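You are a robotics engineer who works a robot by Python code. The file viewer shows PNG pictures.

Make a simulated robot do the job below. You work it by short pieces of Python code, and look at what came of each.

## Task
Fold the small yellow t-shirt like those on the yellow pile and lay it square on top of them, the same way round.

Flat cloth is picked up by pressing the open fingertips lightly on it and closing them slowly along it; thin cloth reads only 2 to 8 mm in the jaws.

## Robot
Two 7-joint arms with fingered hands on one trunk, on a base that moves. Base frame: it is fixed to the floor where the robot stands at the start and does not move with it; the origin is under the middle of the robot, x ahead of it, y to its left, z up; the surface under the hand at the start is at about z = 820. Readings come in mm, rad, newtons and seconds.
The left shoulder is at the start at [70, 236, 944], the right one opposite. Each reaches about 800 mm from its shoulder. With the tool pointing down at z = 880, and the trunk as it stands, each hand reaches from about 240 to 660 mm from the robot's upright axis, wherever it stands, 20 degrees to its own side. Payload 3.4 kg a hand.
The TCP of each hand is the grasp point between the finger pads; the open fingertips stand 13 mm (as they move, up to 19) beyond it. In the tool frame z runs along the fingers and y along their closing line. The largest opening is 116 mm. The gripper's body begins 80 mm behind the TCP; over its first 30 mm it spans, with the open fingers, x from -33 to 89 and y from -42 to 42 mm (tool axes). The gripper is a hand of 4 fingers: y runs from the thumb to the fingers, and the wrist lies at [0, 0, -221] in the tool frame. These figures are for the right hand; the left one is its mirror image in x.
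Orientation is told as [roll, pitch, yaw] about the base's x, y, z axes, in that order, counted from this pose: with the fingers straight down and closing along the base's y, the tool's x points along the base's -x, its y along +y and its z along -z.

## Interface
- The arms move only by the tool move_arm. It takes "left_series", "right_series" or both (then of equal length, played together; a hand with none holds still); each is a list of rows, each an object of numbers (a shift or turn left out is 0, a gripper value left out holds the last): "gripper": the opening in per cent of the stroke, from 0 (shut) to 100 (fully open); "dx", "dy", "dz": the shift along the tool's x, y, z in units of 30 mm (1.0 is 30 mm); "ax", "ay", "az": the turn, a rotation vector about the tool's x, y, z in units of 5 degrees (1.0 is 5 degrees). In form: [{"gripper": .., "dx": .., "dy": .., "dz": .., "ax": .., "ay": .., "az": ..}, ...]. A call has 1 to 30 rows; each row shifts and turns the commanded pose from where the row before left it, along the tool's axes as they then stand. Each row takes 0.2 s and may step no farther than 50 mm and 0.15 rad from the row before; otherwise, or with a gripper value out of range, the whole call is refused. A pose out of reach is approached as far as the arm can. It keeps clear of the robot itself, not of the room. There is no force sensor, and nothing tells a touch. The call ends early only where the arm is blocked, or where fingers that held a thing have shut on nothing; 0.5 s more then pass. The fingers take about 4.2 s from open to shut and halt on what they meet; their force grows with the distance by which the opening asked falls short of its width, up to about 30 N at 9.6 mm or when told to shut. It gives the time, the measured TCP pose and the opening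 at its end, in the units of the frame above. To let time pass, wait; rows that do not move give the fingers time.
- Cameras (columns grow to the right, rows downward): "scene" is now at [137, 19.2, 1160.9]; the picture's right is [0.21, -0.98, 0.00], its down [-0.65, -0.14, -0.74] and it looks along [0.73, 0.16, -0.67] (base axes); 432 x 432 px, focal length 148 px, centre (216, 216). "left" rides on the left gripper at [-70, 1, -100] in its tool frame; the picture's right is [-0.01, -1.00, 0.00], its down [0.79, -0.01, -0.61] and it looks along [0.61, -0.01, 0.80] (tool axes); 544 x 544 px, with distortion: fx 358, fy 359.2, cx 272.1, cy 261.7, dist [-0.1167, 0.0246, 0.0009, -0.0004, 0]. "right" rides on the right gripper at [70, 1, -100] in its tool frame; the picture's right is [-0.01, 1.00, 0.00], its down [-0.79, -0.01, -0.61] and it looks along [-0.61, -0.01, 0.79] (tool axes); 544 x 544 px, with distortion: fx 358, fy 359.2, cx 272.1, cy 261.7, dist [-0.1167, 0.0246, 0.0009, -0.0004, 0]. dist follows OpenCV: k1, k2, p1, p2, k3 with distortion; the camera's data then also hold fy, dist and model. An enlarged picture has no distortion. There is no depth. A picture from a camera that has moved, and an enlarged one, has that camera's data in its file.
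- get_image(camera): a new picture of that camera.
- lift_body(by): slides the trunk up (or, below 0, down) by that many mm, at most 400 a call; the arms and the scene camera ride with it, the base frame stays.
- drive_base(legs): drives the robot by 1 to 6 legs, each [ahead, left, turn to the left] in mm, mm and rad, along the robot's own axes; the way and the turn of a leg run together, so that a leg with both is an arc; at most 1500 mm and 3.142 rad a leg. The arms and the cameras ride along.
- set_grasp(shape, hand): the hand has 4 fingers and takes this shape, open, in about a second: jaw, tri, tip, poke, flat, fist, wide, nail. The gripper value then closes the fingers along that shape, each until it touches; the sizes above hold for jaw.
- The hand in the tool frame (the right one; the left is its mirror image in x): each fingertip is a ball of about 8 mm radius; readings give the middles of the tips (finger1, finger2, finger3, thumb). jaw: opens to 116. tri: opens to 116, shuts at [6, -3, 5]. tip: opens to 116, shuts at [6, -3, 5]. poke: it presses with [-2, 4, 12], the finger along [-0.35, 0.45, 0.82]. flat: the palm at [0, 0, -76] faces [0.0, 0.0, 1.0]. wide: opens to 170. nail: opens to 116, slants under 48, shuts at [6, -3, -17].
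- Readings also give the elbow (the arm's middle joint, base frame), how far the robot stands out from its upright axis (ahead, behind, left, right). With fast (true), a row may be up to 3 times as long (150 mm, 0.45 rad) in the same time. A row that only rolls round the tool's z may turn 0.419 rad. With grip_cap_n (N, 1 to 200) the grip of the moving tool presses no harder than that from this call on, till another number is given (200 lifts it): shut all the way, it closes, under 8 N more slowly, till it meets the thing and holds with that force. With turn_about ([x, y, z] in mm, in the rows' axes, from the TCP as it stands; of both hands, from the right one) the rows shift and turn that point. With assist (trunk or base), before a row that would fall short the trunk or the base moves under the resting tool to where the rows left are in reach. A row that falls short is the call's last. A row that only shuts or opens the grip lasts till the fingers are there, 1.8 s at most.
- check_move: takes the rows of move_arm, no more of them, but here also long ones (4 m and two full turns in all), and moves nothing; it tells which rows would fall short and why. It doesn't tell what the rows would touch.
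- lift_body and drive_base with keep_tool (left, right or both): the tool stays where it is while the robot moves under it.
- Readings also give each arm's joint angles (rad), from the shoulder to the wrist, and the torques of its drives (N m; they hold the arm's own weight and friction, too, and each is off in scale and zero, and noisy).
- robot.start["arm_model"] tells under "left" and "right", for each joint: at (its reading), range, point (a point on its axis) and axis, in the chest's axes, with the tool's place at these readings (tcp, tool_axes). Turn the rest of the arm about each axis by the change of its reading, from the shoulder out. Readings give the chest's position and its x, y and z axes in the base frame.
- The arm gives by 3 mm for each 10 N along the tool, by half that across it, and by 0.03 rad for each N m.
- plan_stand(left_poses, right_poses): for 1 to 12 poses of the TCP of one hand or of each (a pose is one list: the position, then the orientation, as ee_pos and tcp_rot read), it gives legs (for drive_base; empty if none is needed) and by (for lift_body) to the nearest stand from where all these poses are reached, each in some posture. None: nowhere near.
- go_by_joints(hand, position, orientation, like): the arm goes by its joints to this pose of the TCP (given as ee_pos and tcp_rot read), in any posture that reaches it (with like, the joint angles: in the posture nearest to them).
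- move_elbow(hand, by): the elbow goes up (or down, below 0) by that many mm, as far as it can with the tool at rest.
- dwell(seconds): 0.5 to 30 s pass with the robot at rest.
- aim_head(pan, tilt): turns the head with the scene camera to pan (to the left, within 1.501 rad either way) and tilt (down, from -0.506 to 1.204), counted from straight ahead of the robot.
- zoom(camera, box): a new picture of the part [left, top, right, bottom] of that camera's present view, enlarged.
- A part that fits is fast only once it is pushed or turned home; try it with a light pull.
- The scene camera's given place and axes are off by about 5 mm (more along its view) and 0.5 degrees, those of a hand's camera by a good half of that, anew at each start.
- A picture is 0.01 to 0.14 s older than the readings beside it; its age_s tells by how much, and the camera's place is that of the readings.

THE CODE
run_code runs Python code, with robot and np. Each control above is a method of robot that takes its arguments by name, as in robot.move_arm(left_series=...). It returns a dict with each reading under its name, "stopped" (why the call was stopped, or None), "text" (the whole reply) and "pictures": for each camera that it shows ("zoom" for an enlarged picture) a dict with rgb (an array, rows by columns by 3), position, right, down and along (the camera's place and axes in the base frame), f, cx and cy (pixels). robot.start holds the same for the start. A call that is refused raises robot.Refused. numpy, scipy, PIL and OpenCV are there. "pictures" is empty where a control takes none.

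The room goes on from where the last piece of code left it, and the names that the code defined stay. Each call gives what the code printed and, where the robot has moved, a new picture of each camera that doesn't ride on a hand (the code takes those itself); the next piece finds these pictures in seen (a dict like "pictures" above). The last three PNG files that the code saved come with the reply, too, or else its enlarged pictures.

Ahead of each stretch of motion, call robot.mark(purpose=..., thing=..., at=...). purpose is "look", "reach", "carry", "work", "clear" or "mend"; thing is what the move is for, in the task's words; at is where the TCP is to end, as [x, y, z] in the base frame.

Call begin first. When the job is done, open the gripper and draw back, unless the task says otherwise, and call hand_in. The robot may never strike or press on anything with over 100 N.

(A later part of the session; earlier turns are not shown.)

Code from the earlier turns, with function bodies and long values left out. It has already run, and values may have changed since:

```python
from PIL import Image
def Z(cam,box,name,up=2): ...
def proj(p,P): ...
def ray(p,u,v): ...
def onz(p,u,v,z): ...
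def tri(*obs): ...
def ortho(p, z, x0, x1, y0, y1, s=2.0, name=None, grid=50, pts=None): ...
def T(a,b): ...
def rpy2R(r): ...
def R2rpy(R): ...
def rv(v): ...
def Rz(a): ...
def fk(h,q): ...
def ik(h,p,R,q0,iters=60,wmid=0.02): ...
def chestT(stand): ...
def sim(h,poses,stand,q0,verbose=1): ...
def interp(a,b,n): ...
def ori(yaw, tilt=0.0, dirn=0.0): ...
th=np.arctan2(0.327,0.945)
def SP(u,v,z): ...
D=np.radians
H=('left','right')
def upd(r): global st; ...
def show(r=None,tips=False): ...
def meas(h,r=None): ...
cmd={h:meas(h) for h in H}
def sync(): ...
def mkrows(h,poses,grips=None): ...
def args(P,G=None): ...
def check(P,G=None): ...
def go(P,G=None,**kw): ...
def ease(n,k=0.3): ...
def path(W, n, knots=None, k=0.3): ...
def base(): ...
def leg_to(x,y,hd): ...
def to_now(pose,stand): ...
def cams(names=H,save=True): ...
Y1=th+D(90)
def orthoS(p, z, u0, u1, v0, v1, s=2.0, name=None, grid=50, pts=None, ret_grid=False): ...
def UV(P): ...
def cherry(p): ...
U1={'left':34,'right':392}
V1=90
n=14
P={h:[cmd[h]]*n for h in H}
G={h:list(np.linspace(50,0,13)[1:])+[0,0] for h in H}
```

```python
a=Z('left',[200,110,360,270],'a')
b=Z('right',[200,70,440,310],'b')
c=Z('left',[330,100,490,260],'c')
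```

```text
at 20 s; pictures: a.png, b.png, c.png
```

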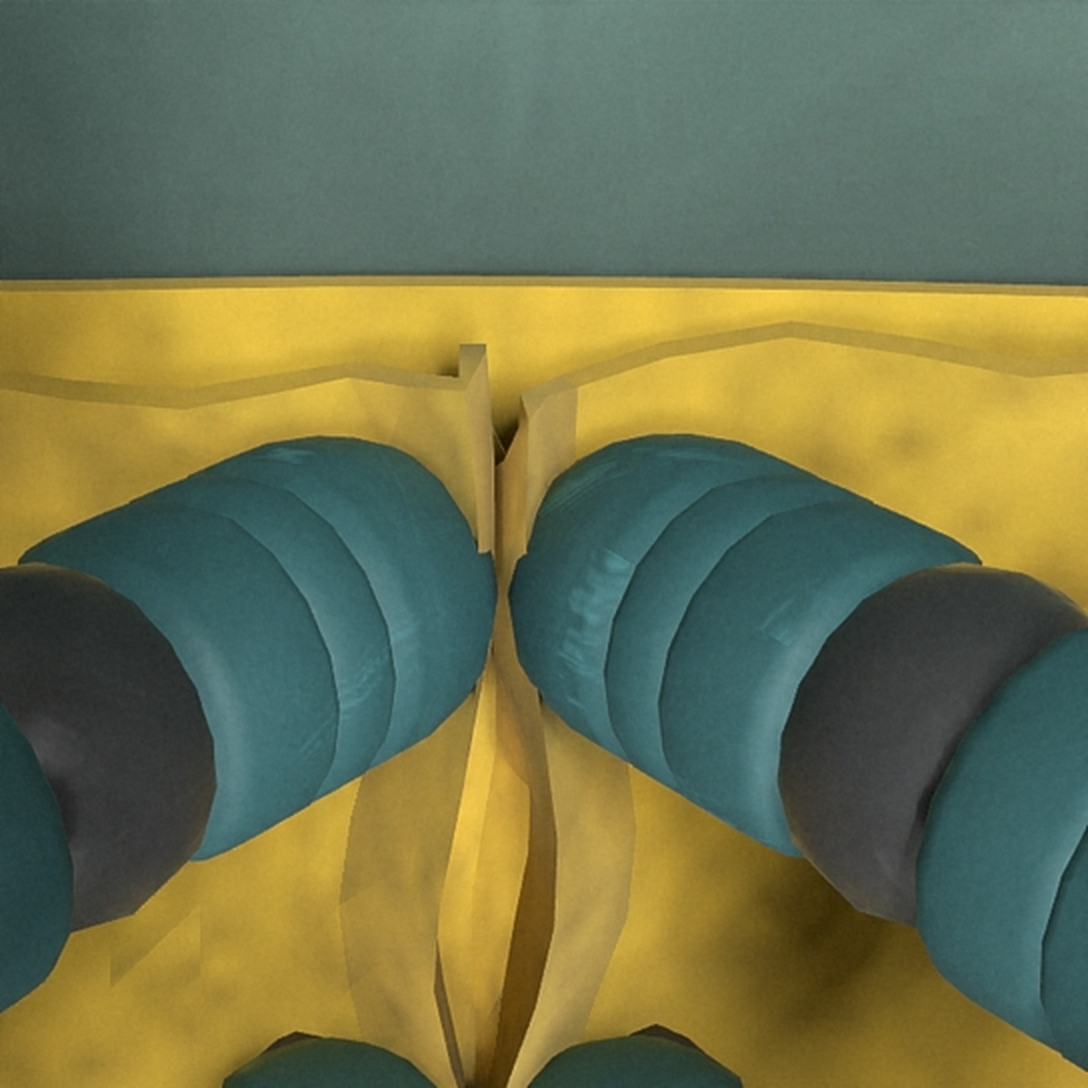

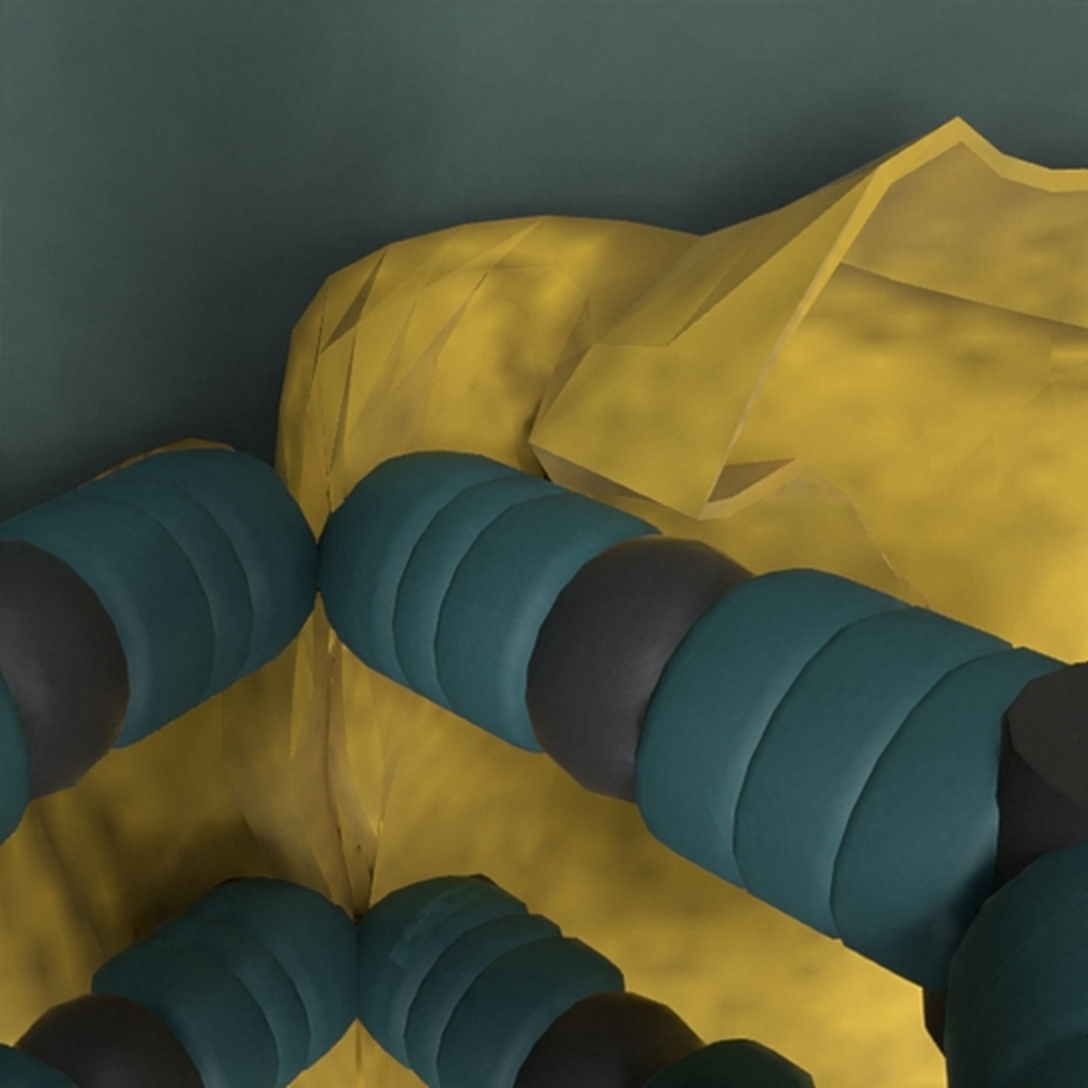

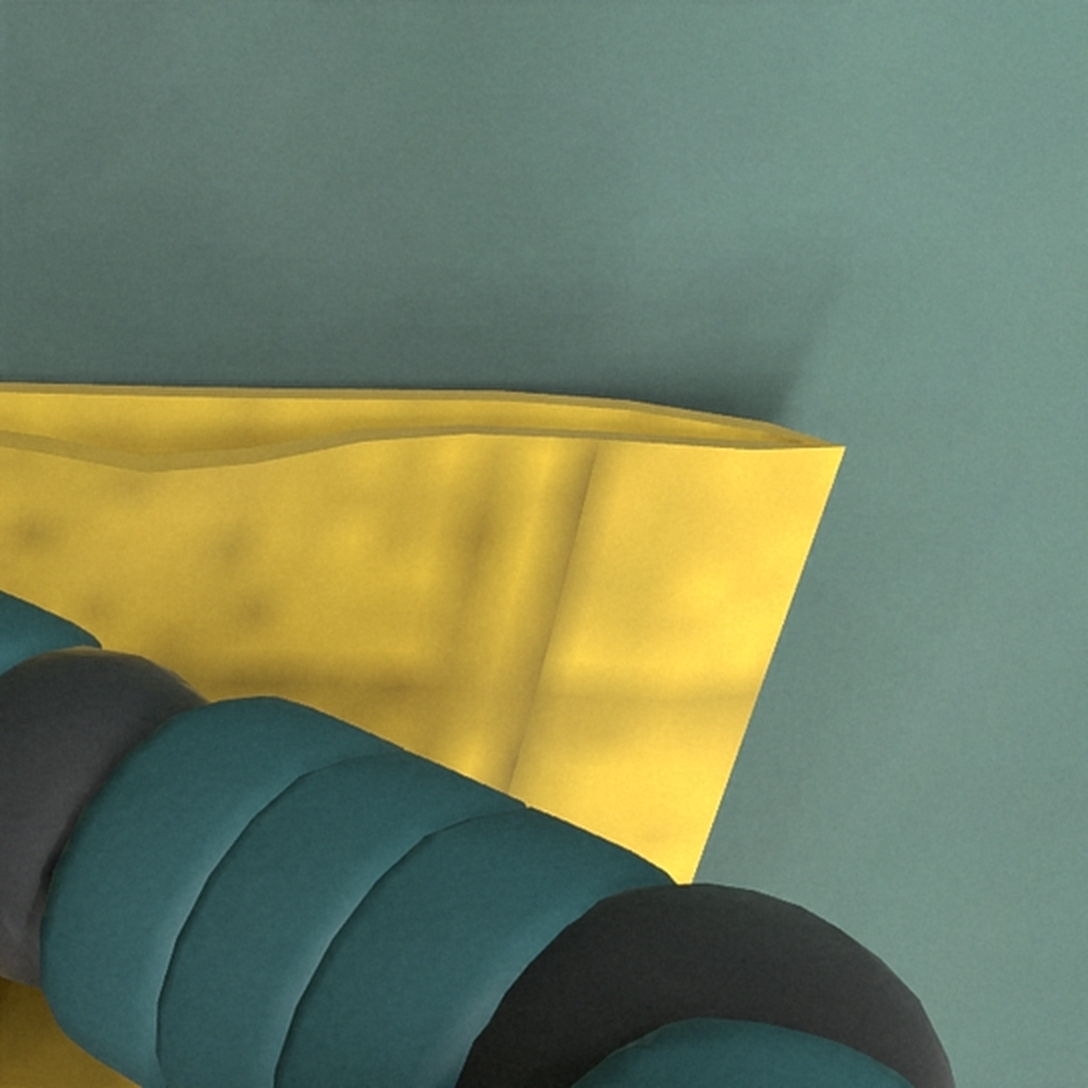

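```python
robot.mark(purpose='mend',thing='small yellow t-shirt',at=SP(33,V1,840).round(0).tolist())
R1_=ori(Y1)
P={'left':[(SP(36,V1,837),R1_),(SP(42,V1,839),R1_),(SP(48,V1,838),R1_),(SP(51,V1,834),R1_)]+[(SP(51,V1,833.5),R1_)]*11}
G={'left':[None]*4+list(np.linspace(8,52,10))+[52]}
go(P,G); show(tips=True)
C4=cams()
```

```text
left res [ 0.4  0.3 -0.3] rot [0.002, 0.001, 0.004] gap 32.2
t 24.9 stopped None base [174.0, -22.5, 0.34] chest [178.9, -22.6, 1220.2]
left [682.6 324.  833.2] [0.0, -0.002, 1.908] gap 32.2 q [ 1.5   0.23 -2.14  0.83 -1.21  1.1   0.53] elb [404.0, 348.0, 1185.0]
   tips [[-18.5, 13.0, -0.2], [19.2, 11.9, -1.8], [18.4, -12.9, -0.1], [-18.1, -21.0, 2.5]] tq [14.31, -0.61, 3.09, -1.46, -0.1, -0.1, 0.06]
right [794.5   1.4 832.7] [0.0, -0.002, 1.902] gap 12.2 q [ 1.5   0.3  -2.13  0.88 -1.23  1.09  0.52] elb [591.0, -188.0, 1187.0]
   tips [[19.4, 4.5, 0.9], [-18.9, 7.0, 1.4], [-18.4, -7.7, 2.2], [17.9, -10.1, 1.6]] tq [22.05, -0.63, 1.75, -1.4, -0.05, -0.09, 0.15]
at 25 s; pictures: scene, hands.png
```

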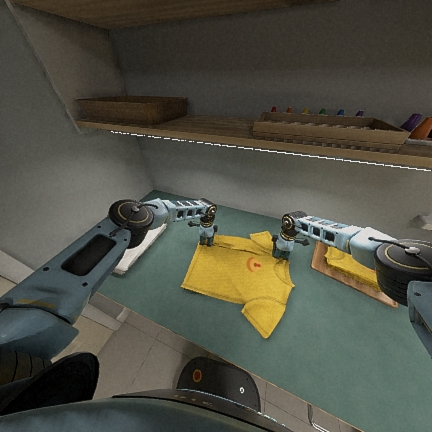

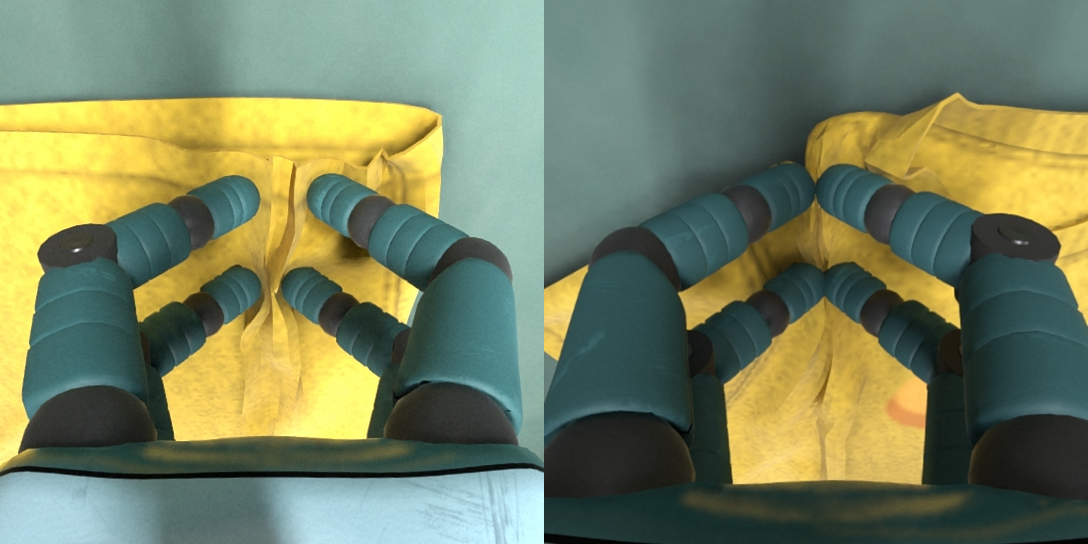

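```python
P={'left':[(SP(51,V1,z),R1_) for z in (834.5,835.5,836.5,837.5,839,843,850)]+[(SP(45,V1,853),R1_),(SP(37,V1,851),R1_),(SP(34,V1,846),R1_)]}
go(P); show(tips=True)
C4=cams()
orthoS(C4['left'],822,-30,130,-10,190,4,'o1',grid=20,pts=[(15,V1-34),(15,V1+34),(53,V1-34),(53,V1+34)]);
```

```text
left res [ 0.5  0.6 -0.6] rot [0.002, 0.001, 0.004] gap 51.1
t 28.0 stopped None base [174.0, -22.5, 0.34] chest [178.9, -22.5, 1220.3]
left [677.2 340.4 845.4] [0.0, -0.002, 1.908] gap 51.1 q [ 1.53  0.29 -2.14  0.89 -1.21  1.11  0.52] elb [397.0, 363.0, 1195.0]
   tips [[-19.2, 34.0, 5.0], [18.5, 34.1, 5.1], [18.6, -34.4, 5.5], [-18.8, -33.7, 4.6]] tq [14.36, 0.43, 3.34, -1.19, -0.1, -0.12, 0.06]
right [794.4   1.4 832.8] [0.0, -0.002, 1.901] gap 12.2 q [ 1.5   0.3  -2.13  0.88 -1.23  1.09  0.52] elb [591.0, -188.0, 1187.0]
   tips [[19.4, 4.5, 0.9], [-18.9, 7.0, 1.4], [-18.4, -7.7, 2.2], [17.9, -10.1, 1.6]] tq [21.52, -1.16, 1.78, -1.71, -0.04, -0.03, 0.12]
at 28 s; pictures: scene, hands.png, o1.png
```

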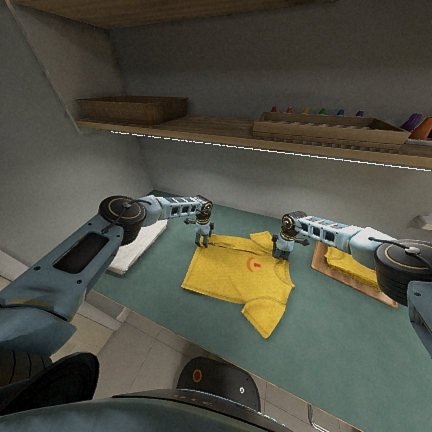

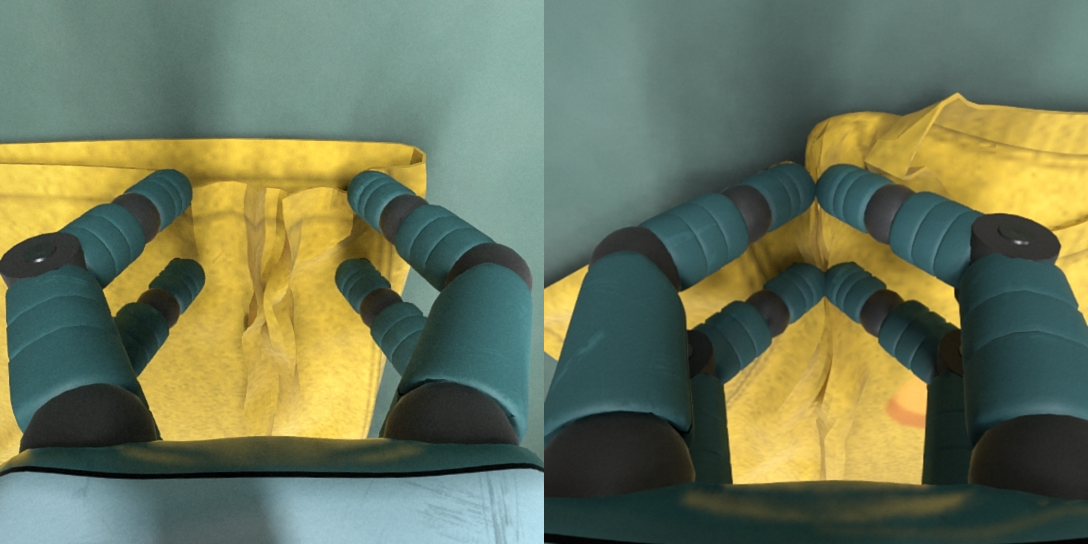

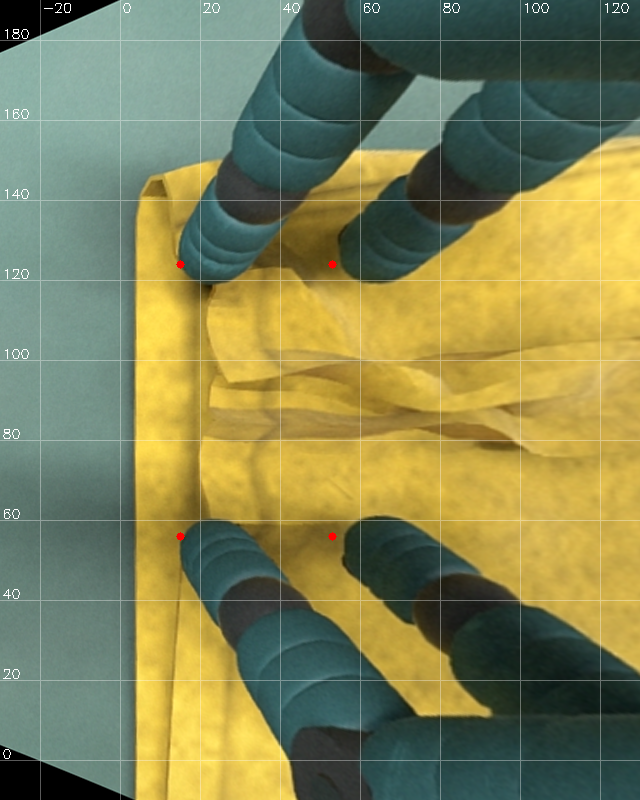

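```python
Rt=ori(Y1,D(5),th-D(90))
robot.mark(purpose='mend',thing='small yellow t-shirt',at=SP(28.5,V1,834).round(0).tolist())
P={'left':[(SP(30,V1,844),ori(Y1,D(3),th-D(90))),(SP(28.5,V1,839),Rt),(SP(28.5,V1,835),Rt),(SP(28.5,V1,833.3),Rt),(SP(28.5,V1,833.3),Rt)]+[(SP(28.5,V1,833.3),Rt)]*13}
G={'left':[None]*5+list(np.linspace(52,0,13)[1:])+[0]}
go(P,G); show(tips=True)
C4=cams()
a=Z('left',[170,110,370,310],'a')
```

```text
left res [0.4 0.  0.2] rot [0.001, 0.0, -0.003] gap 12.2
t 34.2 stopped None base [174.0, -22.5, 0.34] chest [178.7, -22.7, 1220.3]
left [675.3 345.  833.5] [0.0, 0.086, 1.901] gap 12.2 q [ 1.49  0.33 -2.09  0.86 -1.17  1.07  0.43] elb [390.0, 373.0, 1184.0]
   tips [[-18.4, 2.2, -0.1], [18.9, 9.0, 3.0], [19.6, -7.4, 1.7], [-19.1, -7.3, 0.6]] tq [13.48, 0.24, 3.16, -1.21, 0.01, 0.05, 0.03]
right [794.3   1.3 832.8] [0.0, -0.002, 1.902] gap 12.2 q [ 1.5   0.3  -2.13  0.88 -1.23  1.09  0.52] elb [591.0, -188.0, 1187.0]
   tips [[19.4, 4.5, 0.9], [-18.9, 7.0, 1.4], [-18.4, -7.7, 2.2], [17.9, -10.1, 1.6]] tq [21.48, -1.09, 1.72, -1.63, 0.01, -0.04, 0.11]
at 34 s; pictures: scene, hands.png, a.png
```

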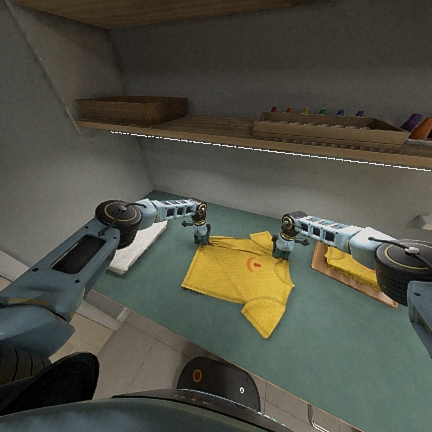

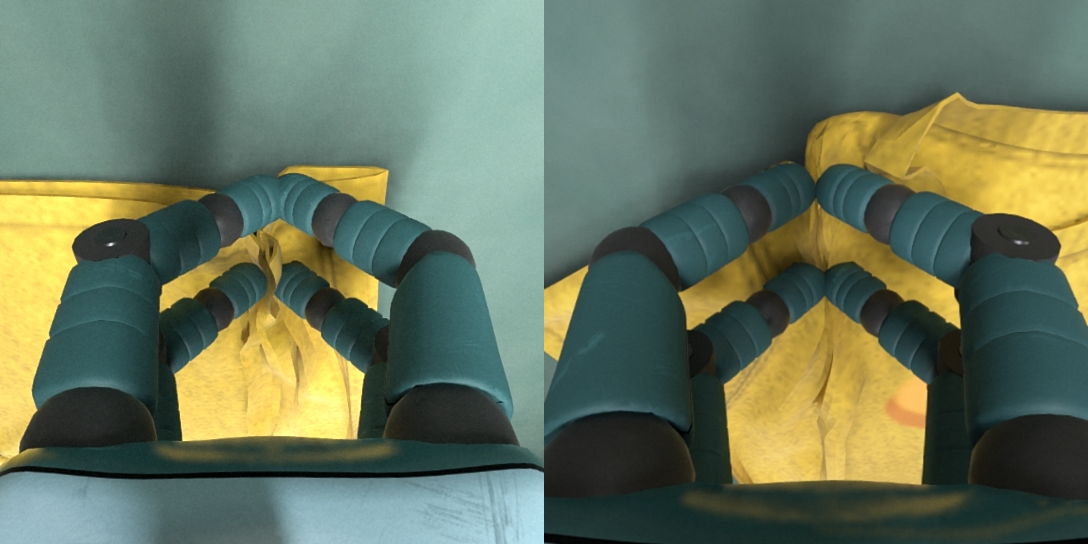

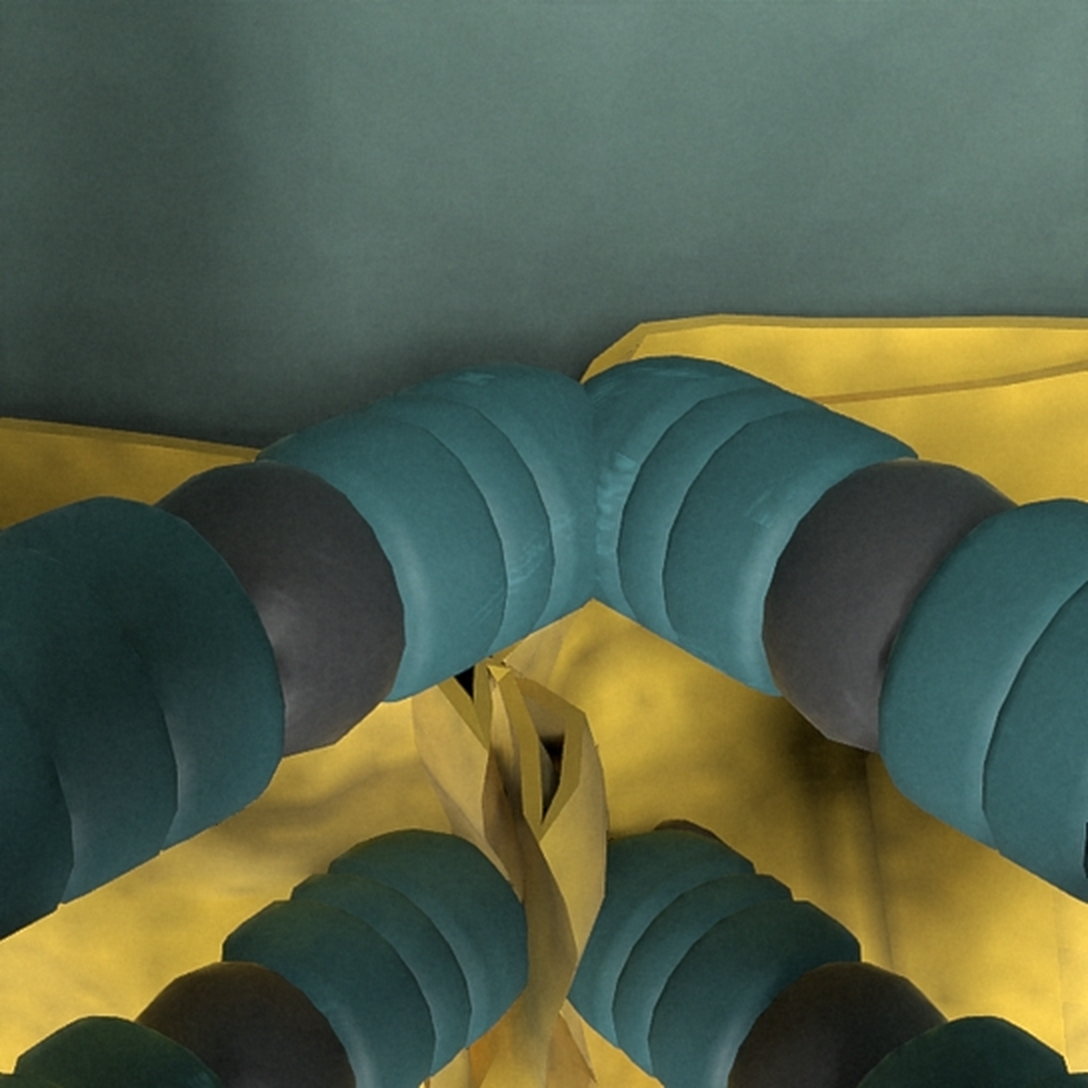

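```python
U1={'left':26,'right':393}
robot.mark(purpose='work',thing='small yellow t-shirt',at=SP(393,V1,905).round(0).tolist())
P={h:path([cmd[h],(SP(U1[h],V1+3,905),ori(Y1,D(8),th))],7,k=0.45) for h in H}
go(P); show(tips=True)
C5=cams()
a=Z('left',[120,60,420,360],'a')
b=Z('scene',[160,195,320,355],'b')
```

```text
STOPPED stopped in row 6 (left hand): the held thing left the tool; the commanded pose is now the measured one
left res [ 0.3  0.3 -8. ] rot [-0.014, 0.01, -0.002] gap 0.3
right res [ 0.2  0.6 -8.1] rot [-0.008, 0.017, 0.0] gap 12.2
t 36.0 stopped stopped in row 6 (left hand): the held thing left the tool; the commanded pose is now the measured one base [174.0, -22.4, 0.34] chest [179.6, -22.2, 1219.0]
left [677.2 348.6 897. ] [-0.126, 0.01, 1.902] gap 0.3 q [ 1.73  0.44 -2.19  1.21 -1.29  1.01  0.67] elb [373.0, 397.0, 1243.0]
   tips [[-19.0, 5.1, 4.6], [18.1, 9.8, 3.3], [19.4, -9.9, 3.1], [-18.9, -7.7, 4.9]] tq [14.66, 0.1, 4.43, -1.3, -0.16, -0.2, 0.02]
right [797.1   2.1 896.9] [-0.121, 0.002, 1.904] gap 12.2 q [ 1.71  0.44 -2.16  1.22 -1.33  1.03  0.71] elb [594.0, -227.0, 1240.0]
   tips [[19.4, 4.5, 0.9], [-18.9, 7.0, 1.4], [-19.4, -6.4, 2.0], [17.9, -10.1, 1.6]] tq [23.25, -1.02, 2.97, -1.86, -0.1, 0.13, 0.09]
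at 36 s; pictures: scene, hands.png, a.png, b.png
```

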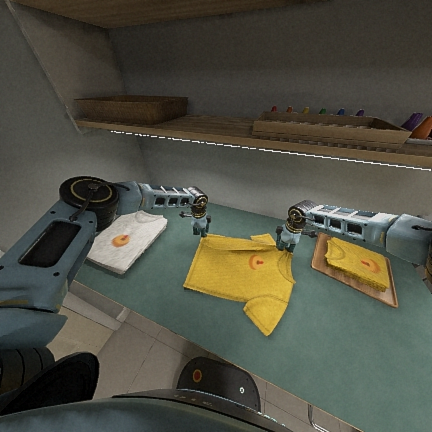

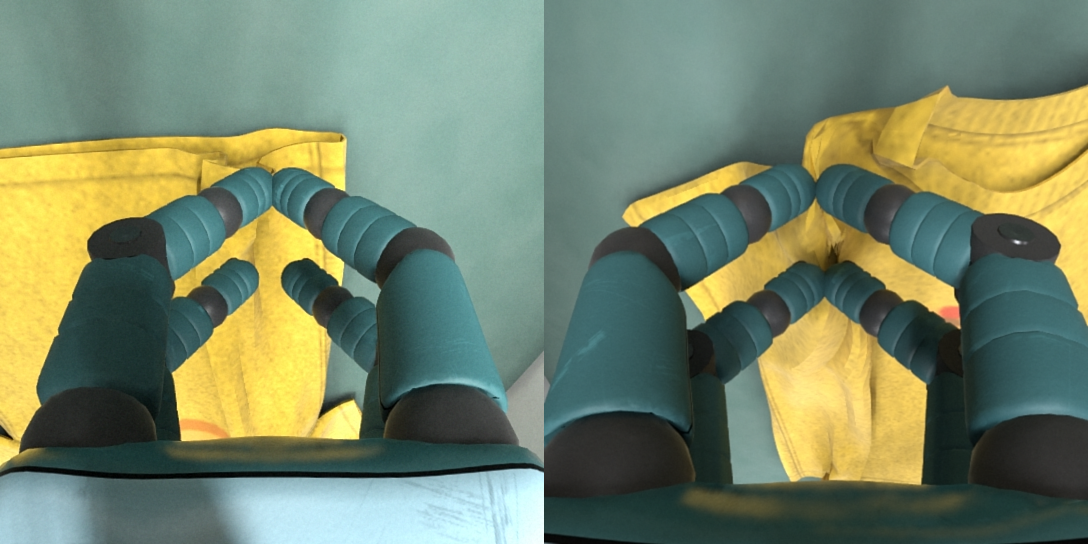

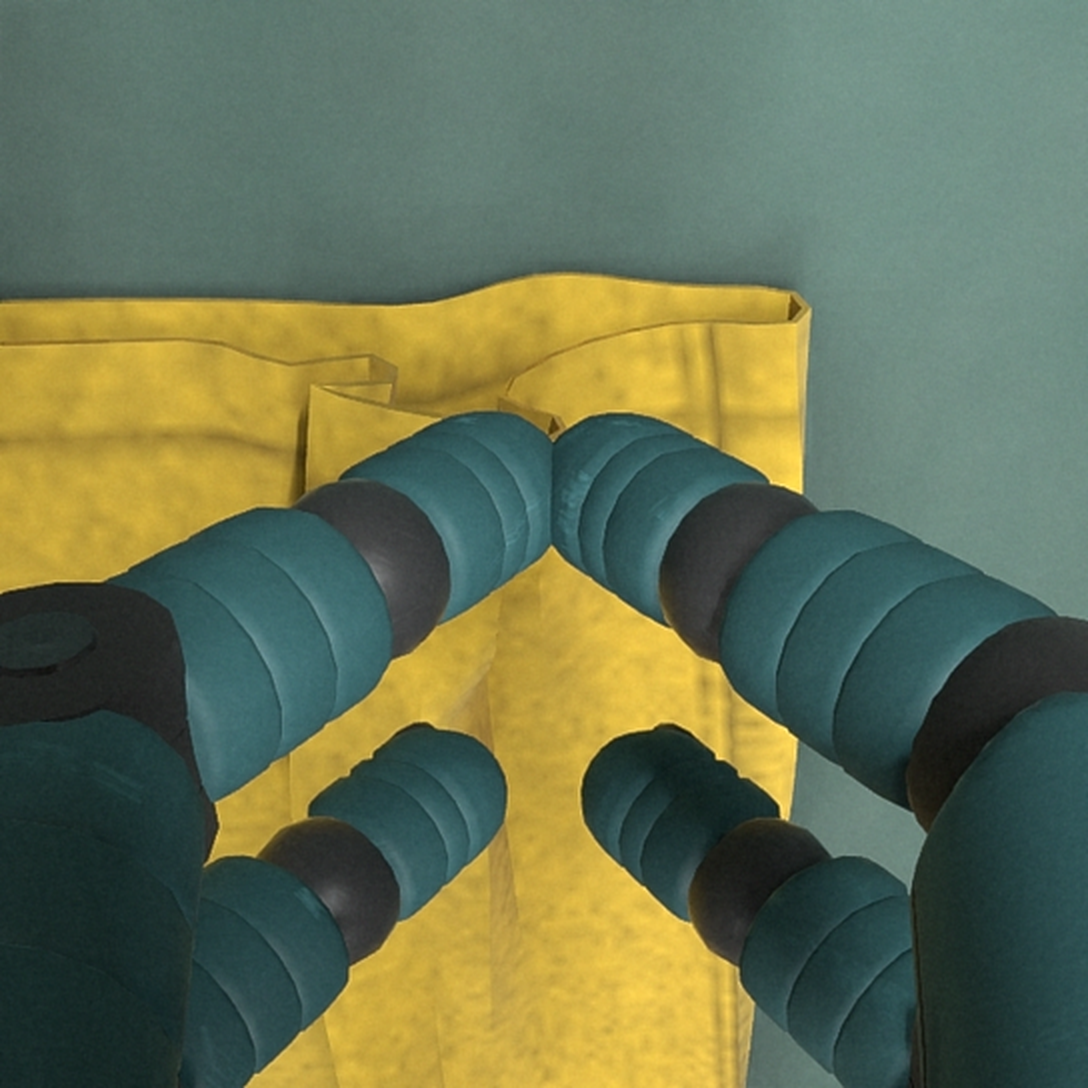

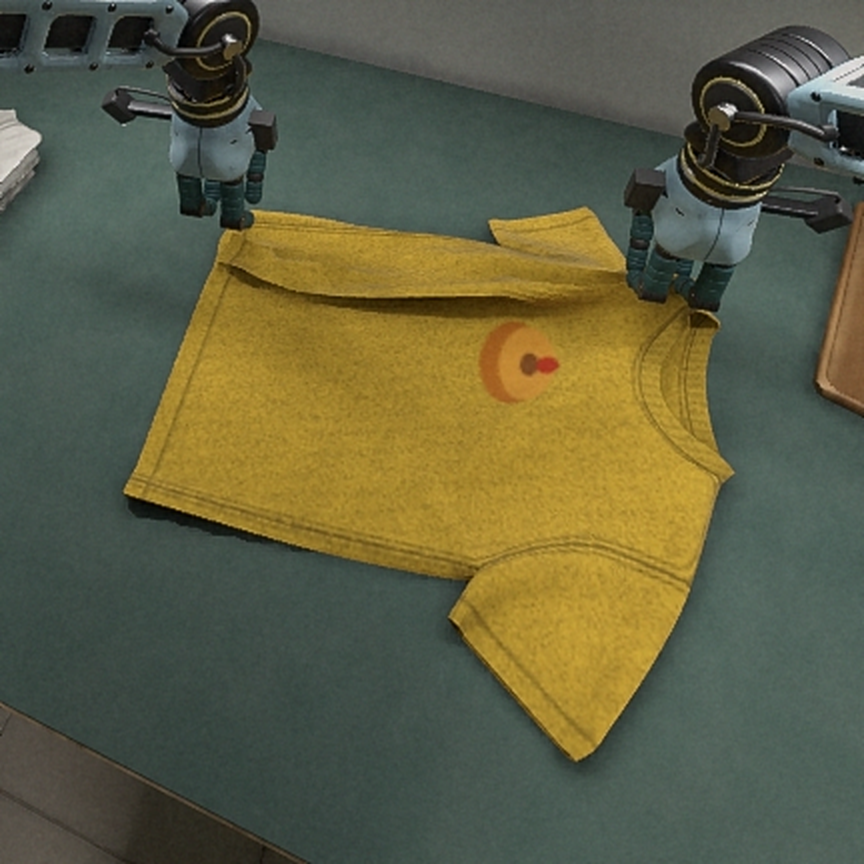

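```python
sync()
orthoS(C5['left'],823,-30,200,-30,200,4,'o1',grid=20)
orthoS(b,823,-40,490,-270,270,1.8,'o2')
c=Z('right',[60,60,460,460],'c')
```

```text
at 36 s; pictures: o1.png, o2.png, c.png
```

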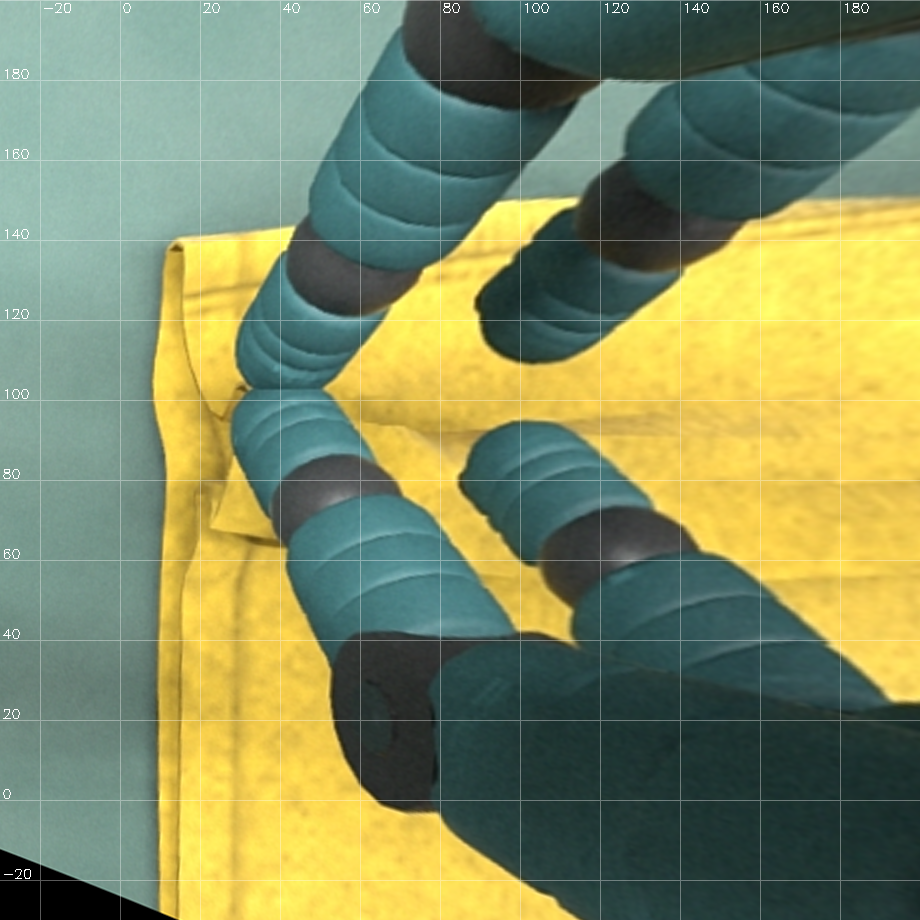

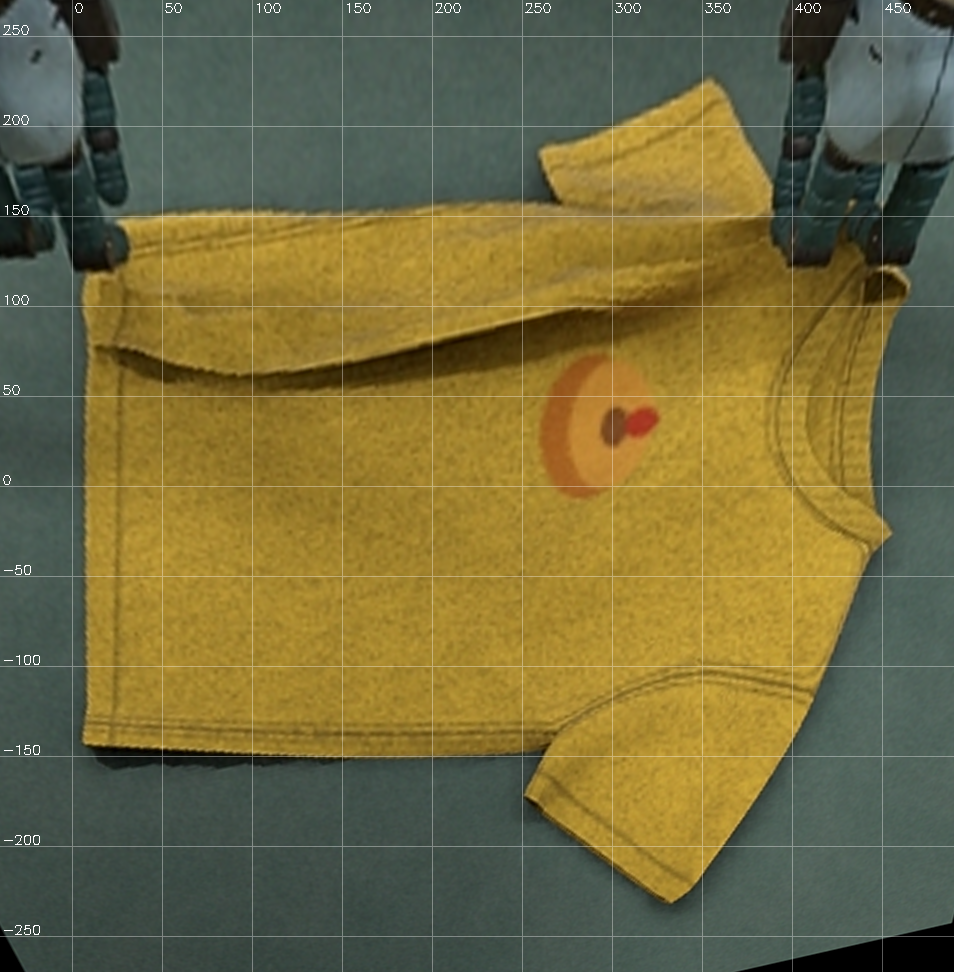

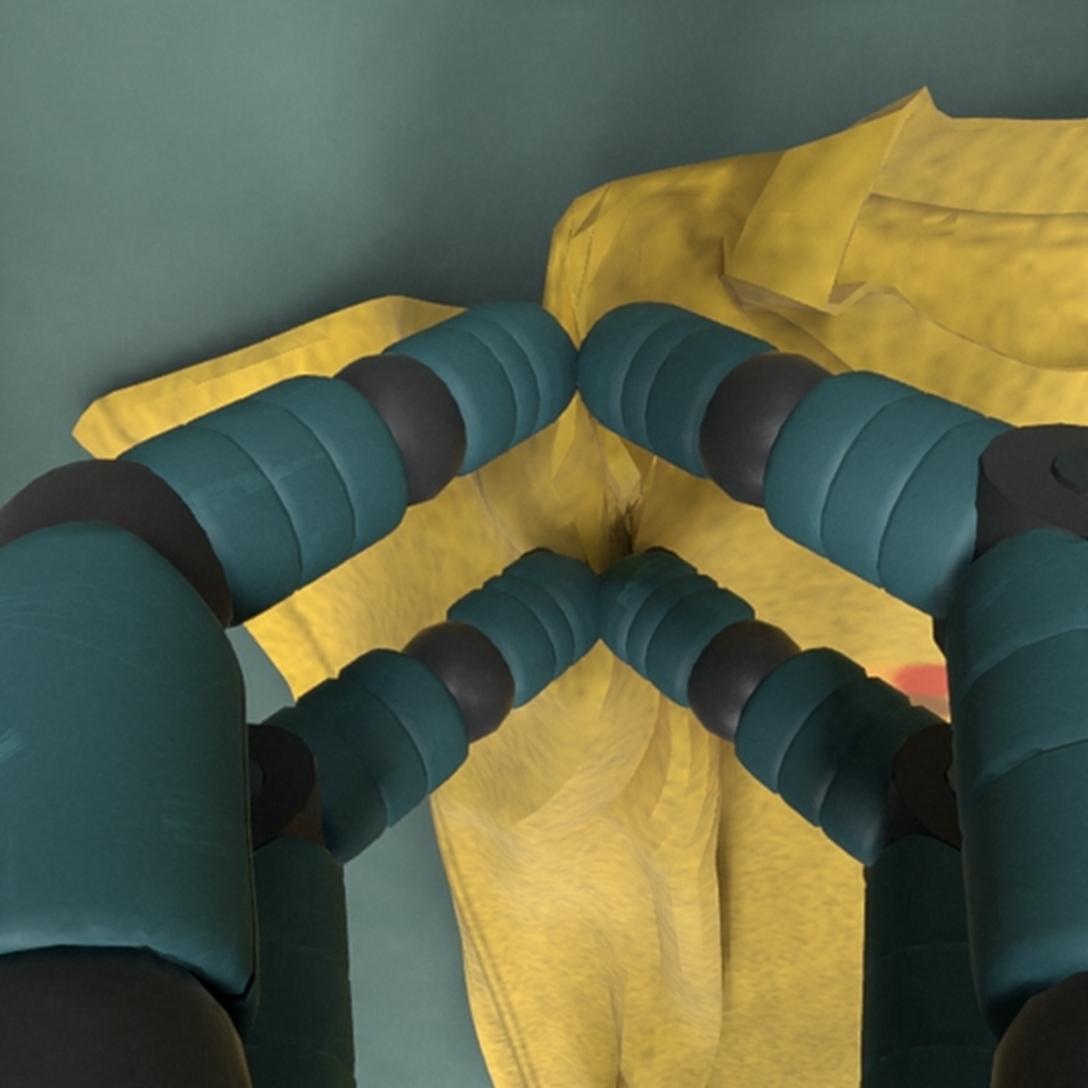

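```python
robot.mark(purpose='mend',thing='small yellow t-shirt',at=SP(49,100,832).round(0).tolist())
Pl=path([cmd['left'],(SP(49,120,868),R1_),(SP(49,120,836),R1_)],11,knots=[0,0.6,1],k=0.35)+[(SP(49,120,832),R1_)]*2
go({'left':Pl},{'left':list(np.linspace(12,56,8))+[56]*5}); show(tips=True)
C6=cams(save=False)
n=12
Pl=[(SP(49,120-20*t,831.5-0.8*t),R1_) for t in np.arange(1,n+1)/n]; Pl+=[Pl[-1]]*2
go({'left':Pl},{'left':list(np.linspace(56,0,n+1)[1:])+[0,0]}); show(tips=True)
C7=cams(save=False)
Image.fromarray(np.hstack([C6['left']['rgb'],C7['left']['rgb']])).save('hands.png')
a=Z('left',[160,110,400,350],'a')
```

```text
left res [ 0.4 -0.6  2.5] rot [-0.004, 0.004, -0.003] gap 54.9
t 39.2 stopped None base [174.1, -22.5, 0.34] chest [179.2, -23.4, 1219.1]
left [710.3 334.8 834.5] [0.005, 0.002, 1.901] gap 54.9 q [ 1.34 -0.03 -2.07  0.22 -1.13  1.24  0.23] elb [421.0, 279.0, 1144.0]
   tips [[-19.3, 34.7, 3.6], [19.1, 35.1, 4.5], [18.7, -35.3, 5.0], [-18.9, -35.5, 5.2]] tq [11.38, -0.38, 0.37, -0.97, -0.09, 0.09, 0.01]
right [796.9   1.3 896.8] [-0.121, 0.002, 1.904] gap 12.2 q [ 1.71  0.44 -2.16  1.21 -1.33  1.04  0.71] elb [594.0, -227.0, 1239.0]
   tips [[19.4, 4.5, 0.9], [-18.9, 7.0, 1.4], [-19.4, -6.4, 2.0], [17.9, -10.1, 1.6]] tq [23.98, -0.54, 3.05, -1.34, -0.09, 0.05, 0.16]
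left res [ 1.6 -0.3  1.2] rot [-0.001, -0.003, -0.003] gap 16.4
t 42.2 stopped None base [174.1, -22.5, 0.34] chest [179.7, -23.0, 1217.8]
left [692.6 328.6 831.9] [-0.002, 0.002, 1.901] gap 16.4 q [ 1.48  0.18 -2.15  0.72 -1.16  1.11  0.46] elb [409.0, 337.0, 1177.0]
   tips [[-19.0, 4.5, 0.2], [19.0, 8.2, 1.1], [18.7, -7.5, 1.8], [-18.6, -11.1, 1.8]] tq [11.62, 0.51, 1.64, -0.56, 0.11, 0.72, 0.0]
right [797.1   1.5 896.8] [-0.121, 0.002, 1.904] gap 12.2 q [ 1.72  0.44 -2.16  1.22 -1.33  1.04  0.71] elb [594.0, -228.0, 1239.0]
   tips [[19.4, 4.5, 0.9], [-18.9, 7.0, 1.4], [-19.4, -6.4, 2.0], [17.9, -10.1, 1.6]] tq [23.1, -0.78, 3.16, -1.78, -0.07, 0.09, 0.09]
at 43 s; pictures: scene, hands.png, a.png
```

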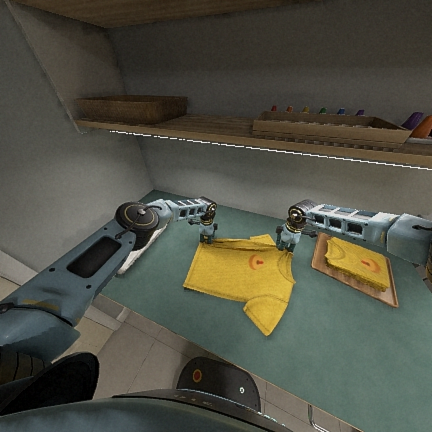

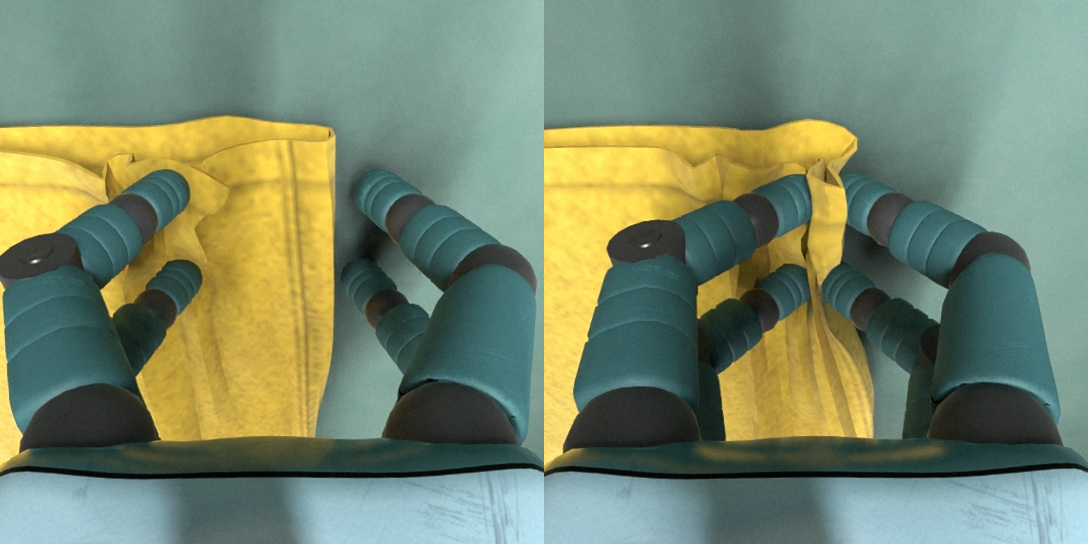

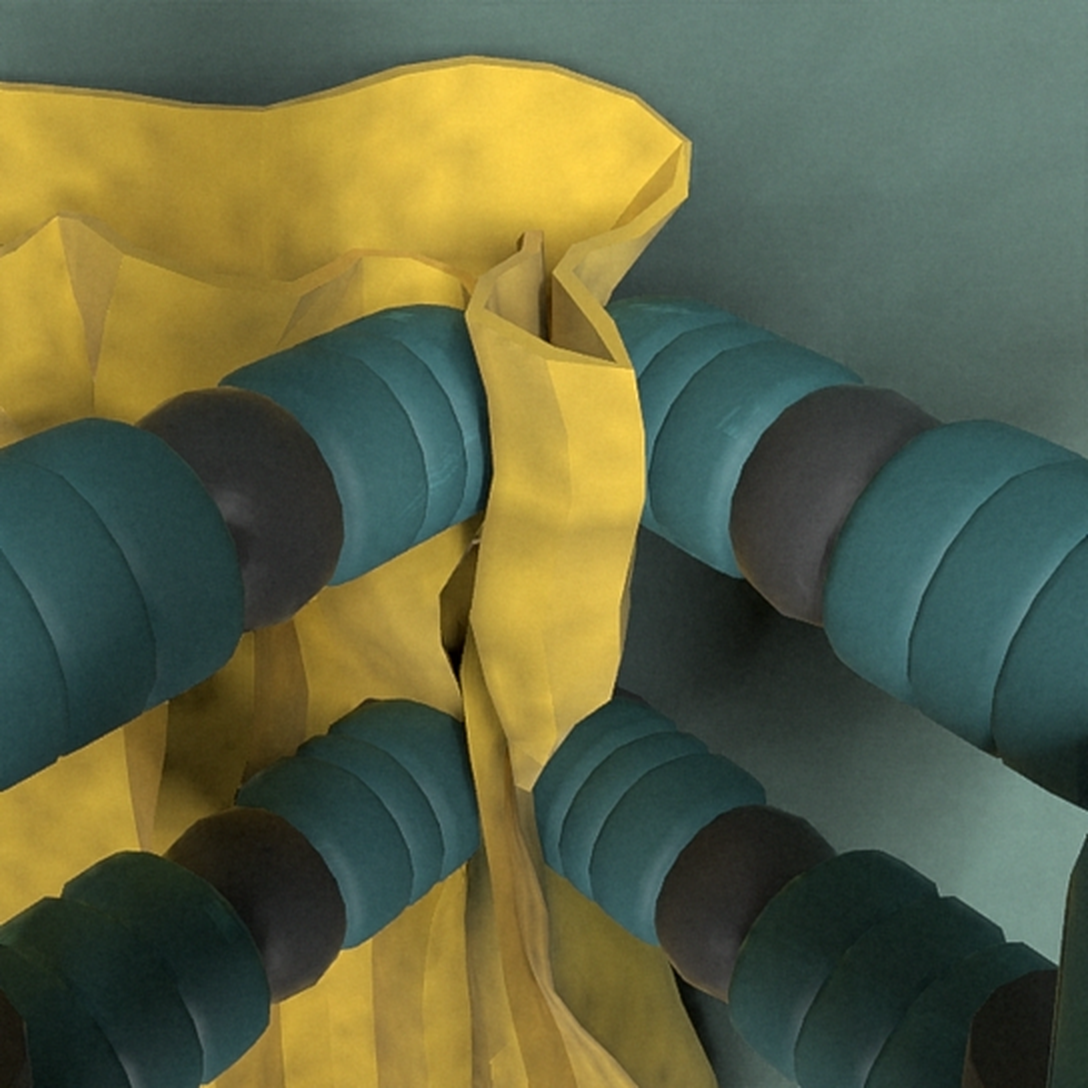

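```python
a=Z('right',[215,110,335,230],'a')
b=Z('right',[215,200,345,330],'b')
c=Z('scene',[250,205,320,275],'c')
```

```text
at 43 s; pictures: a.png, b.png, c.png
```

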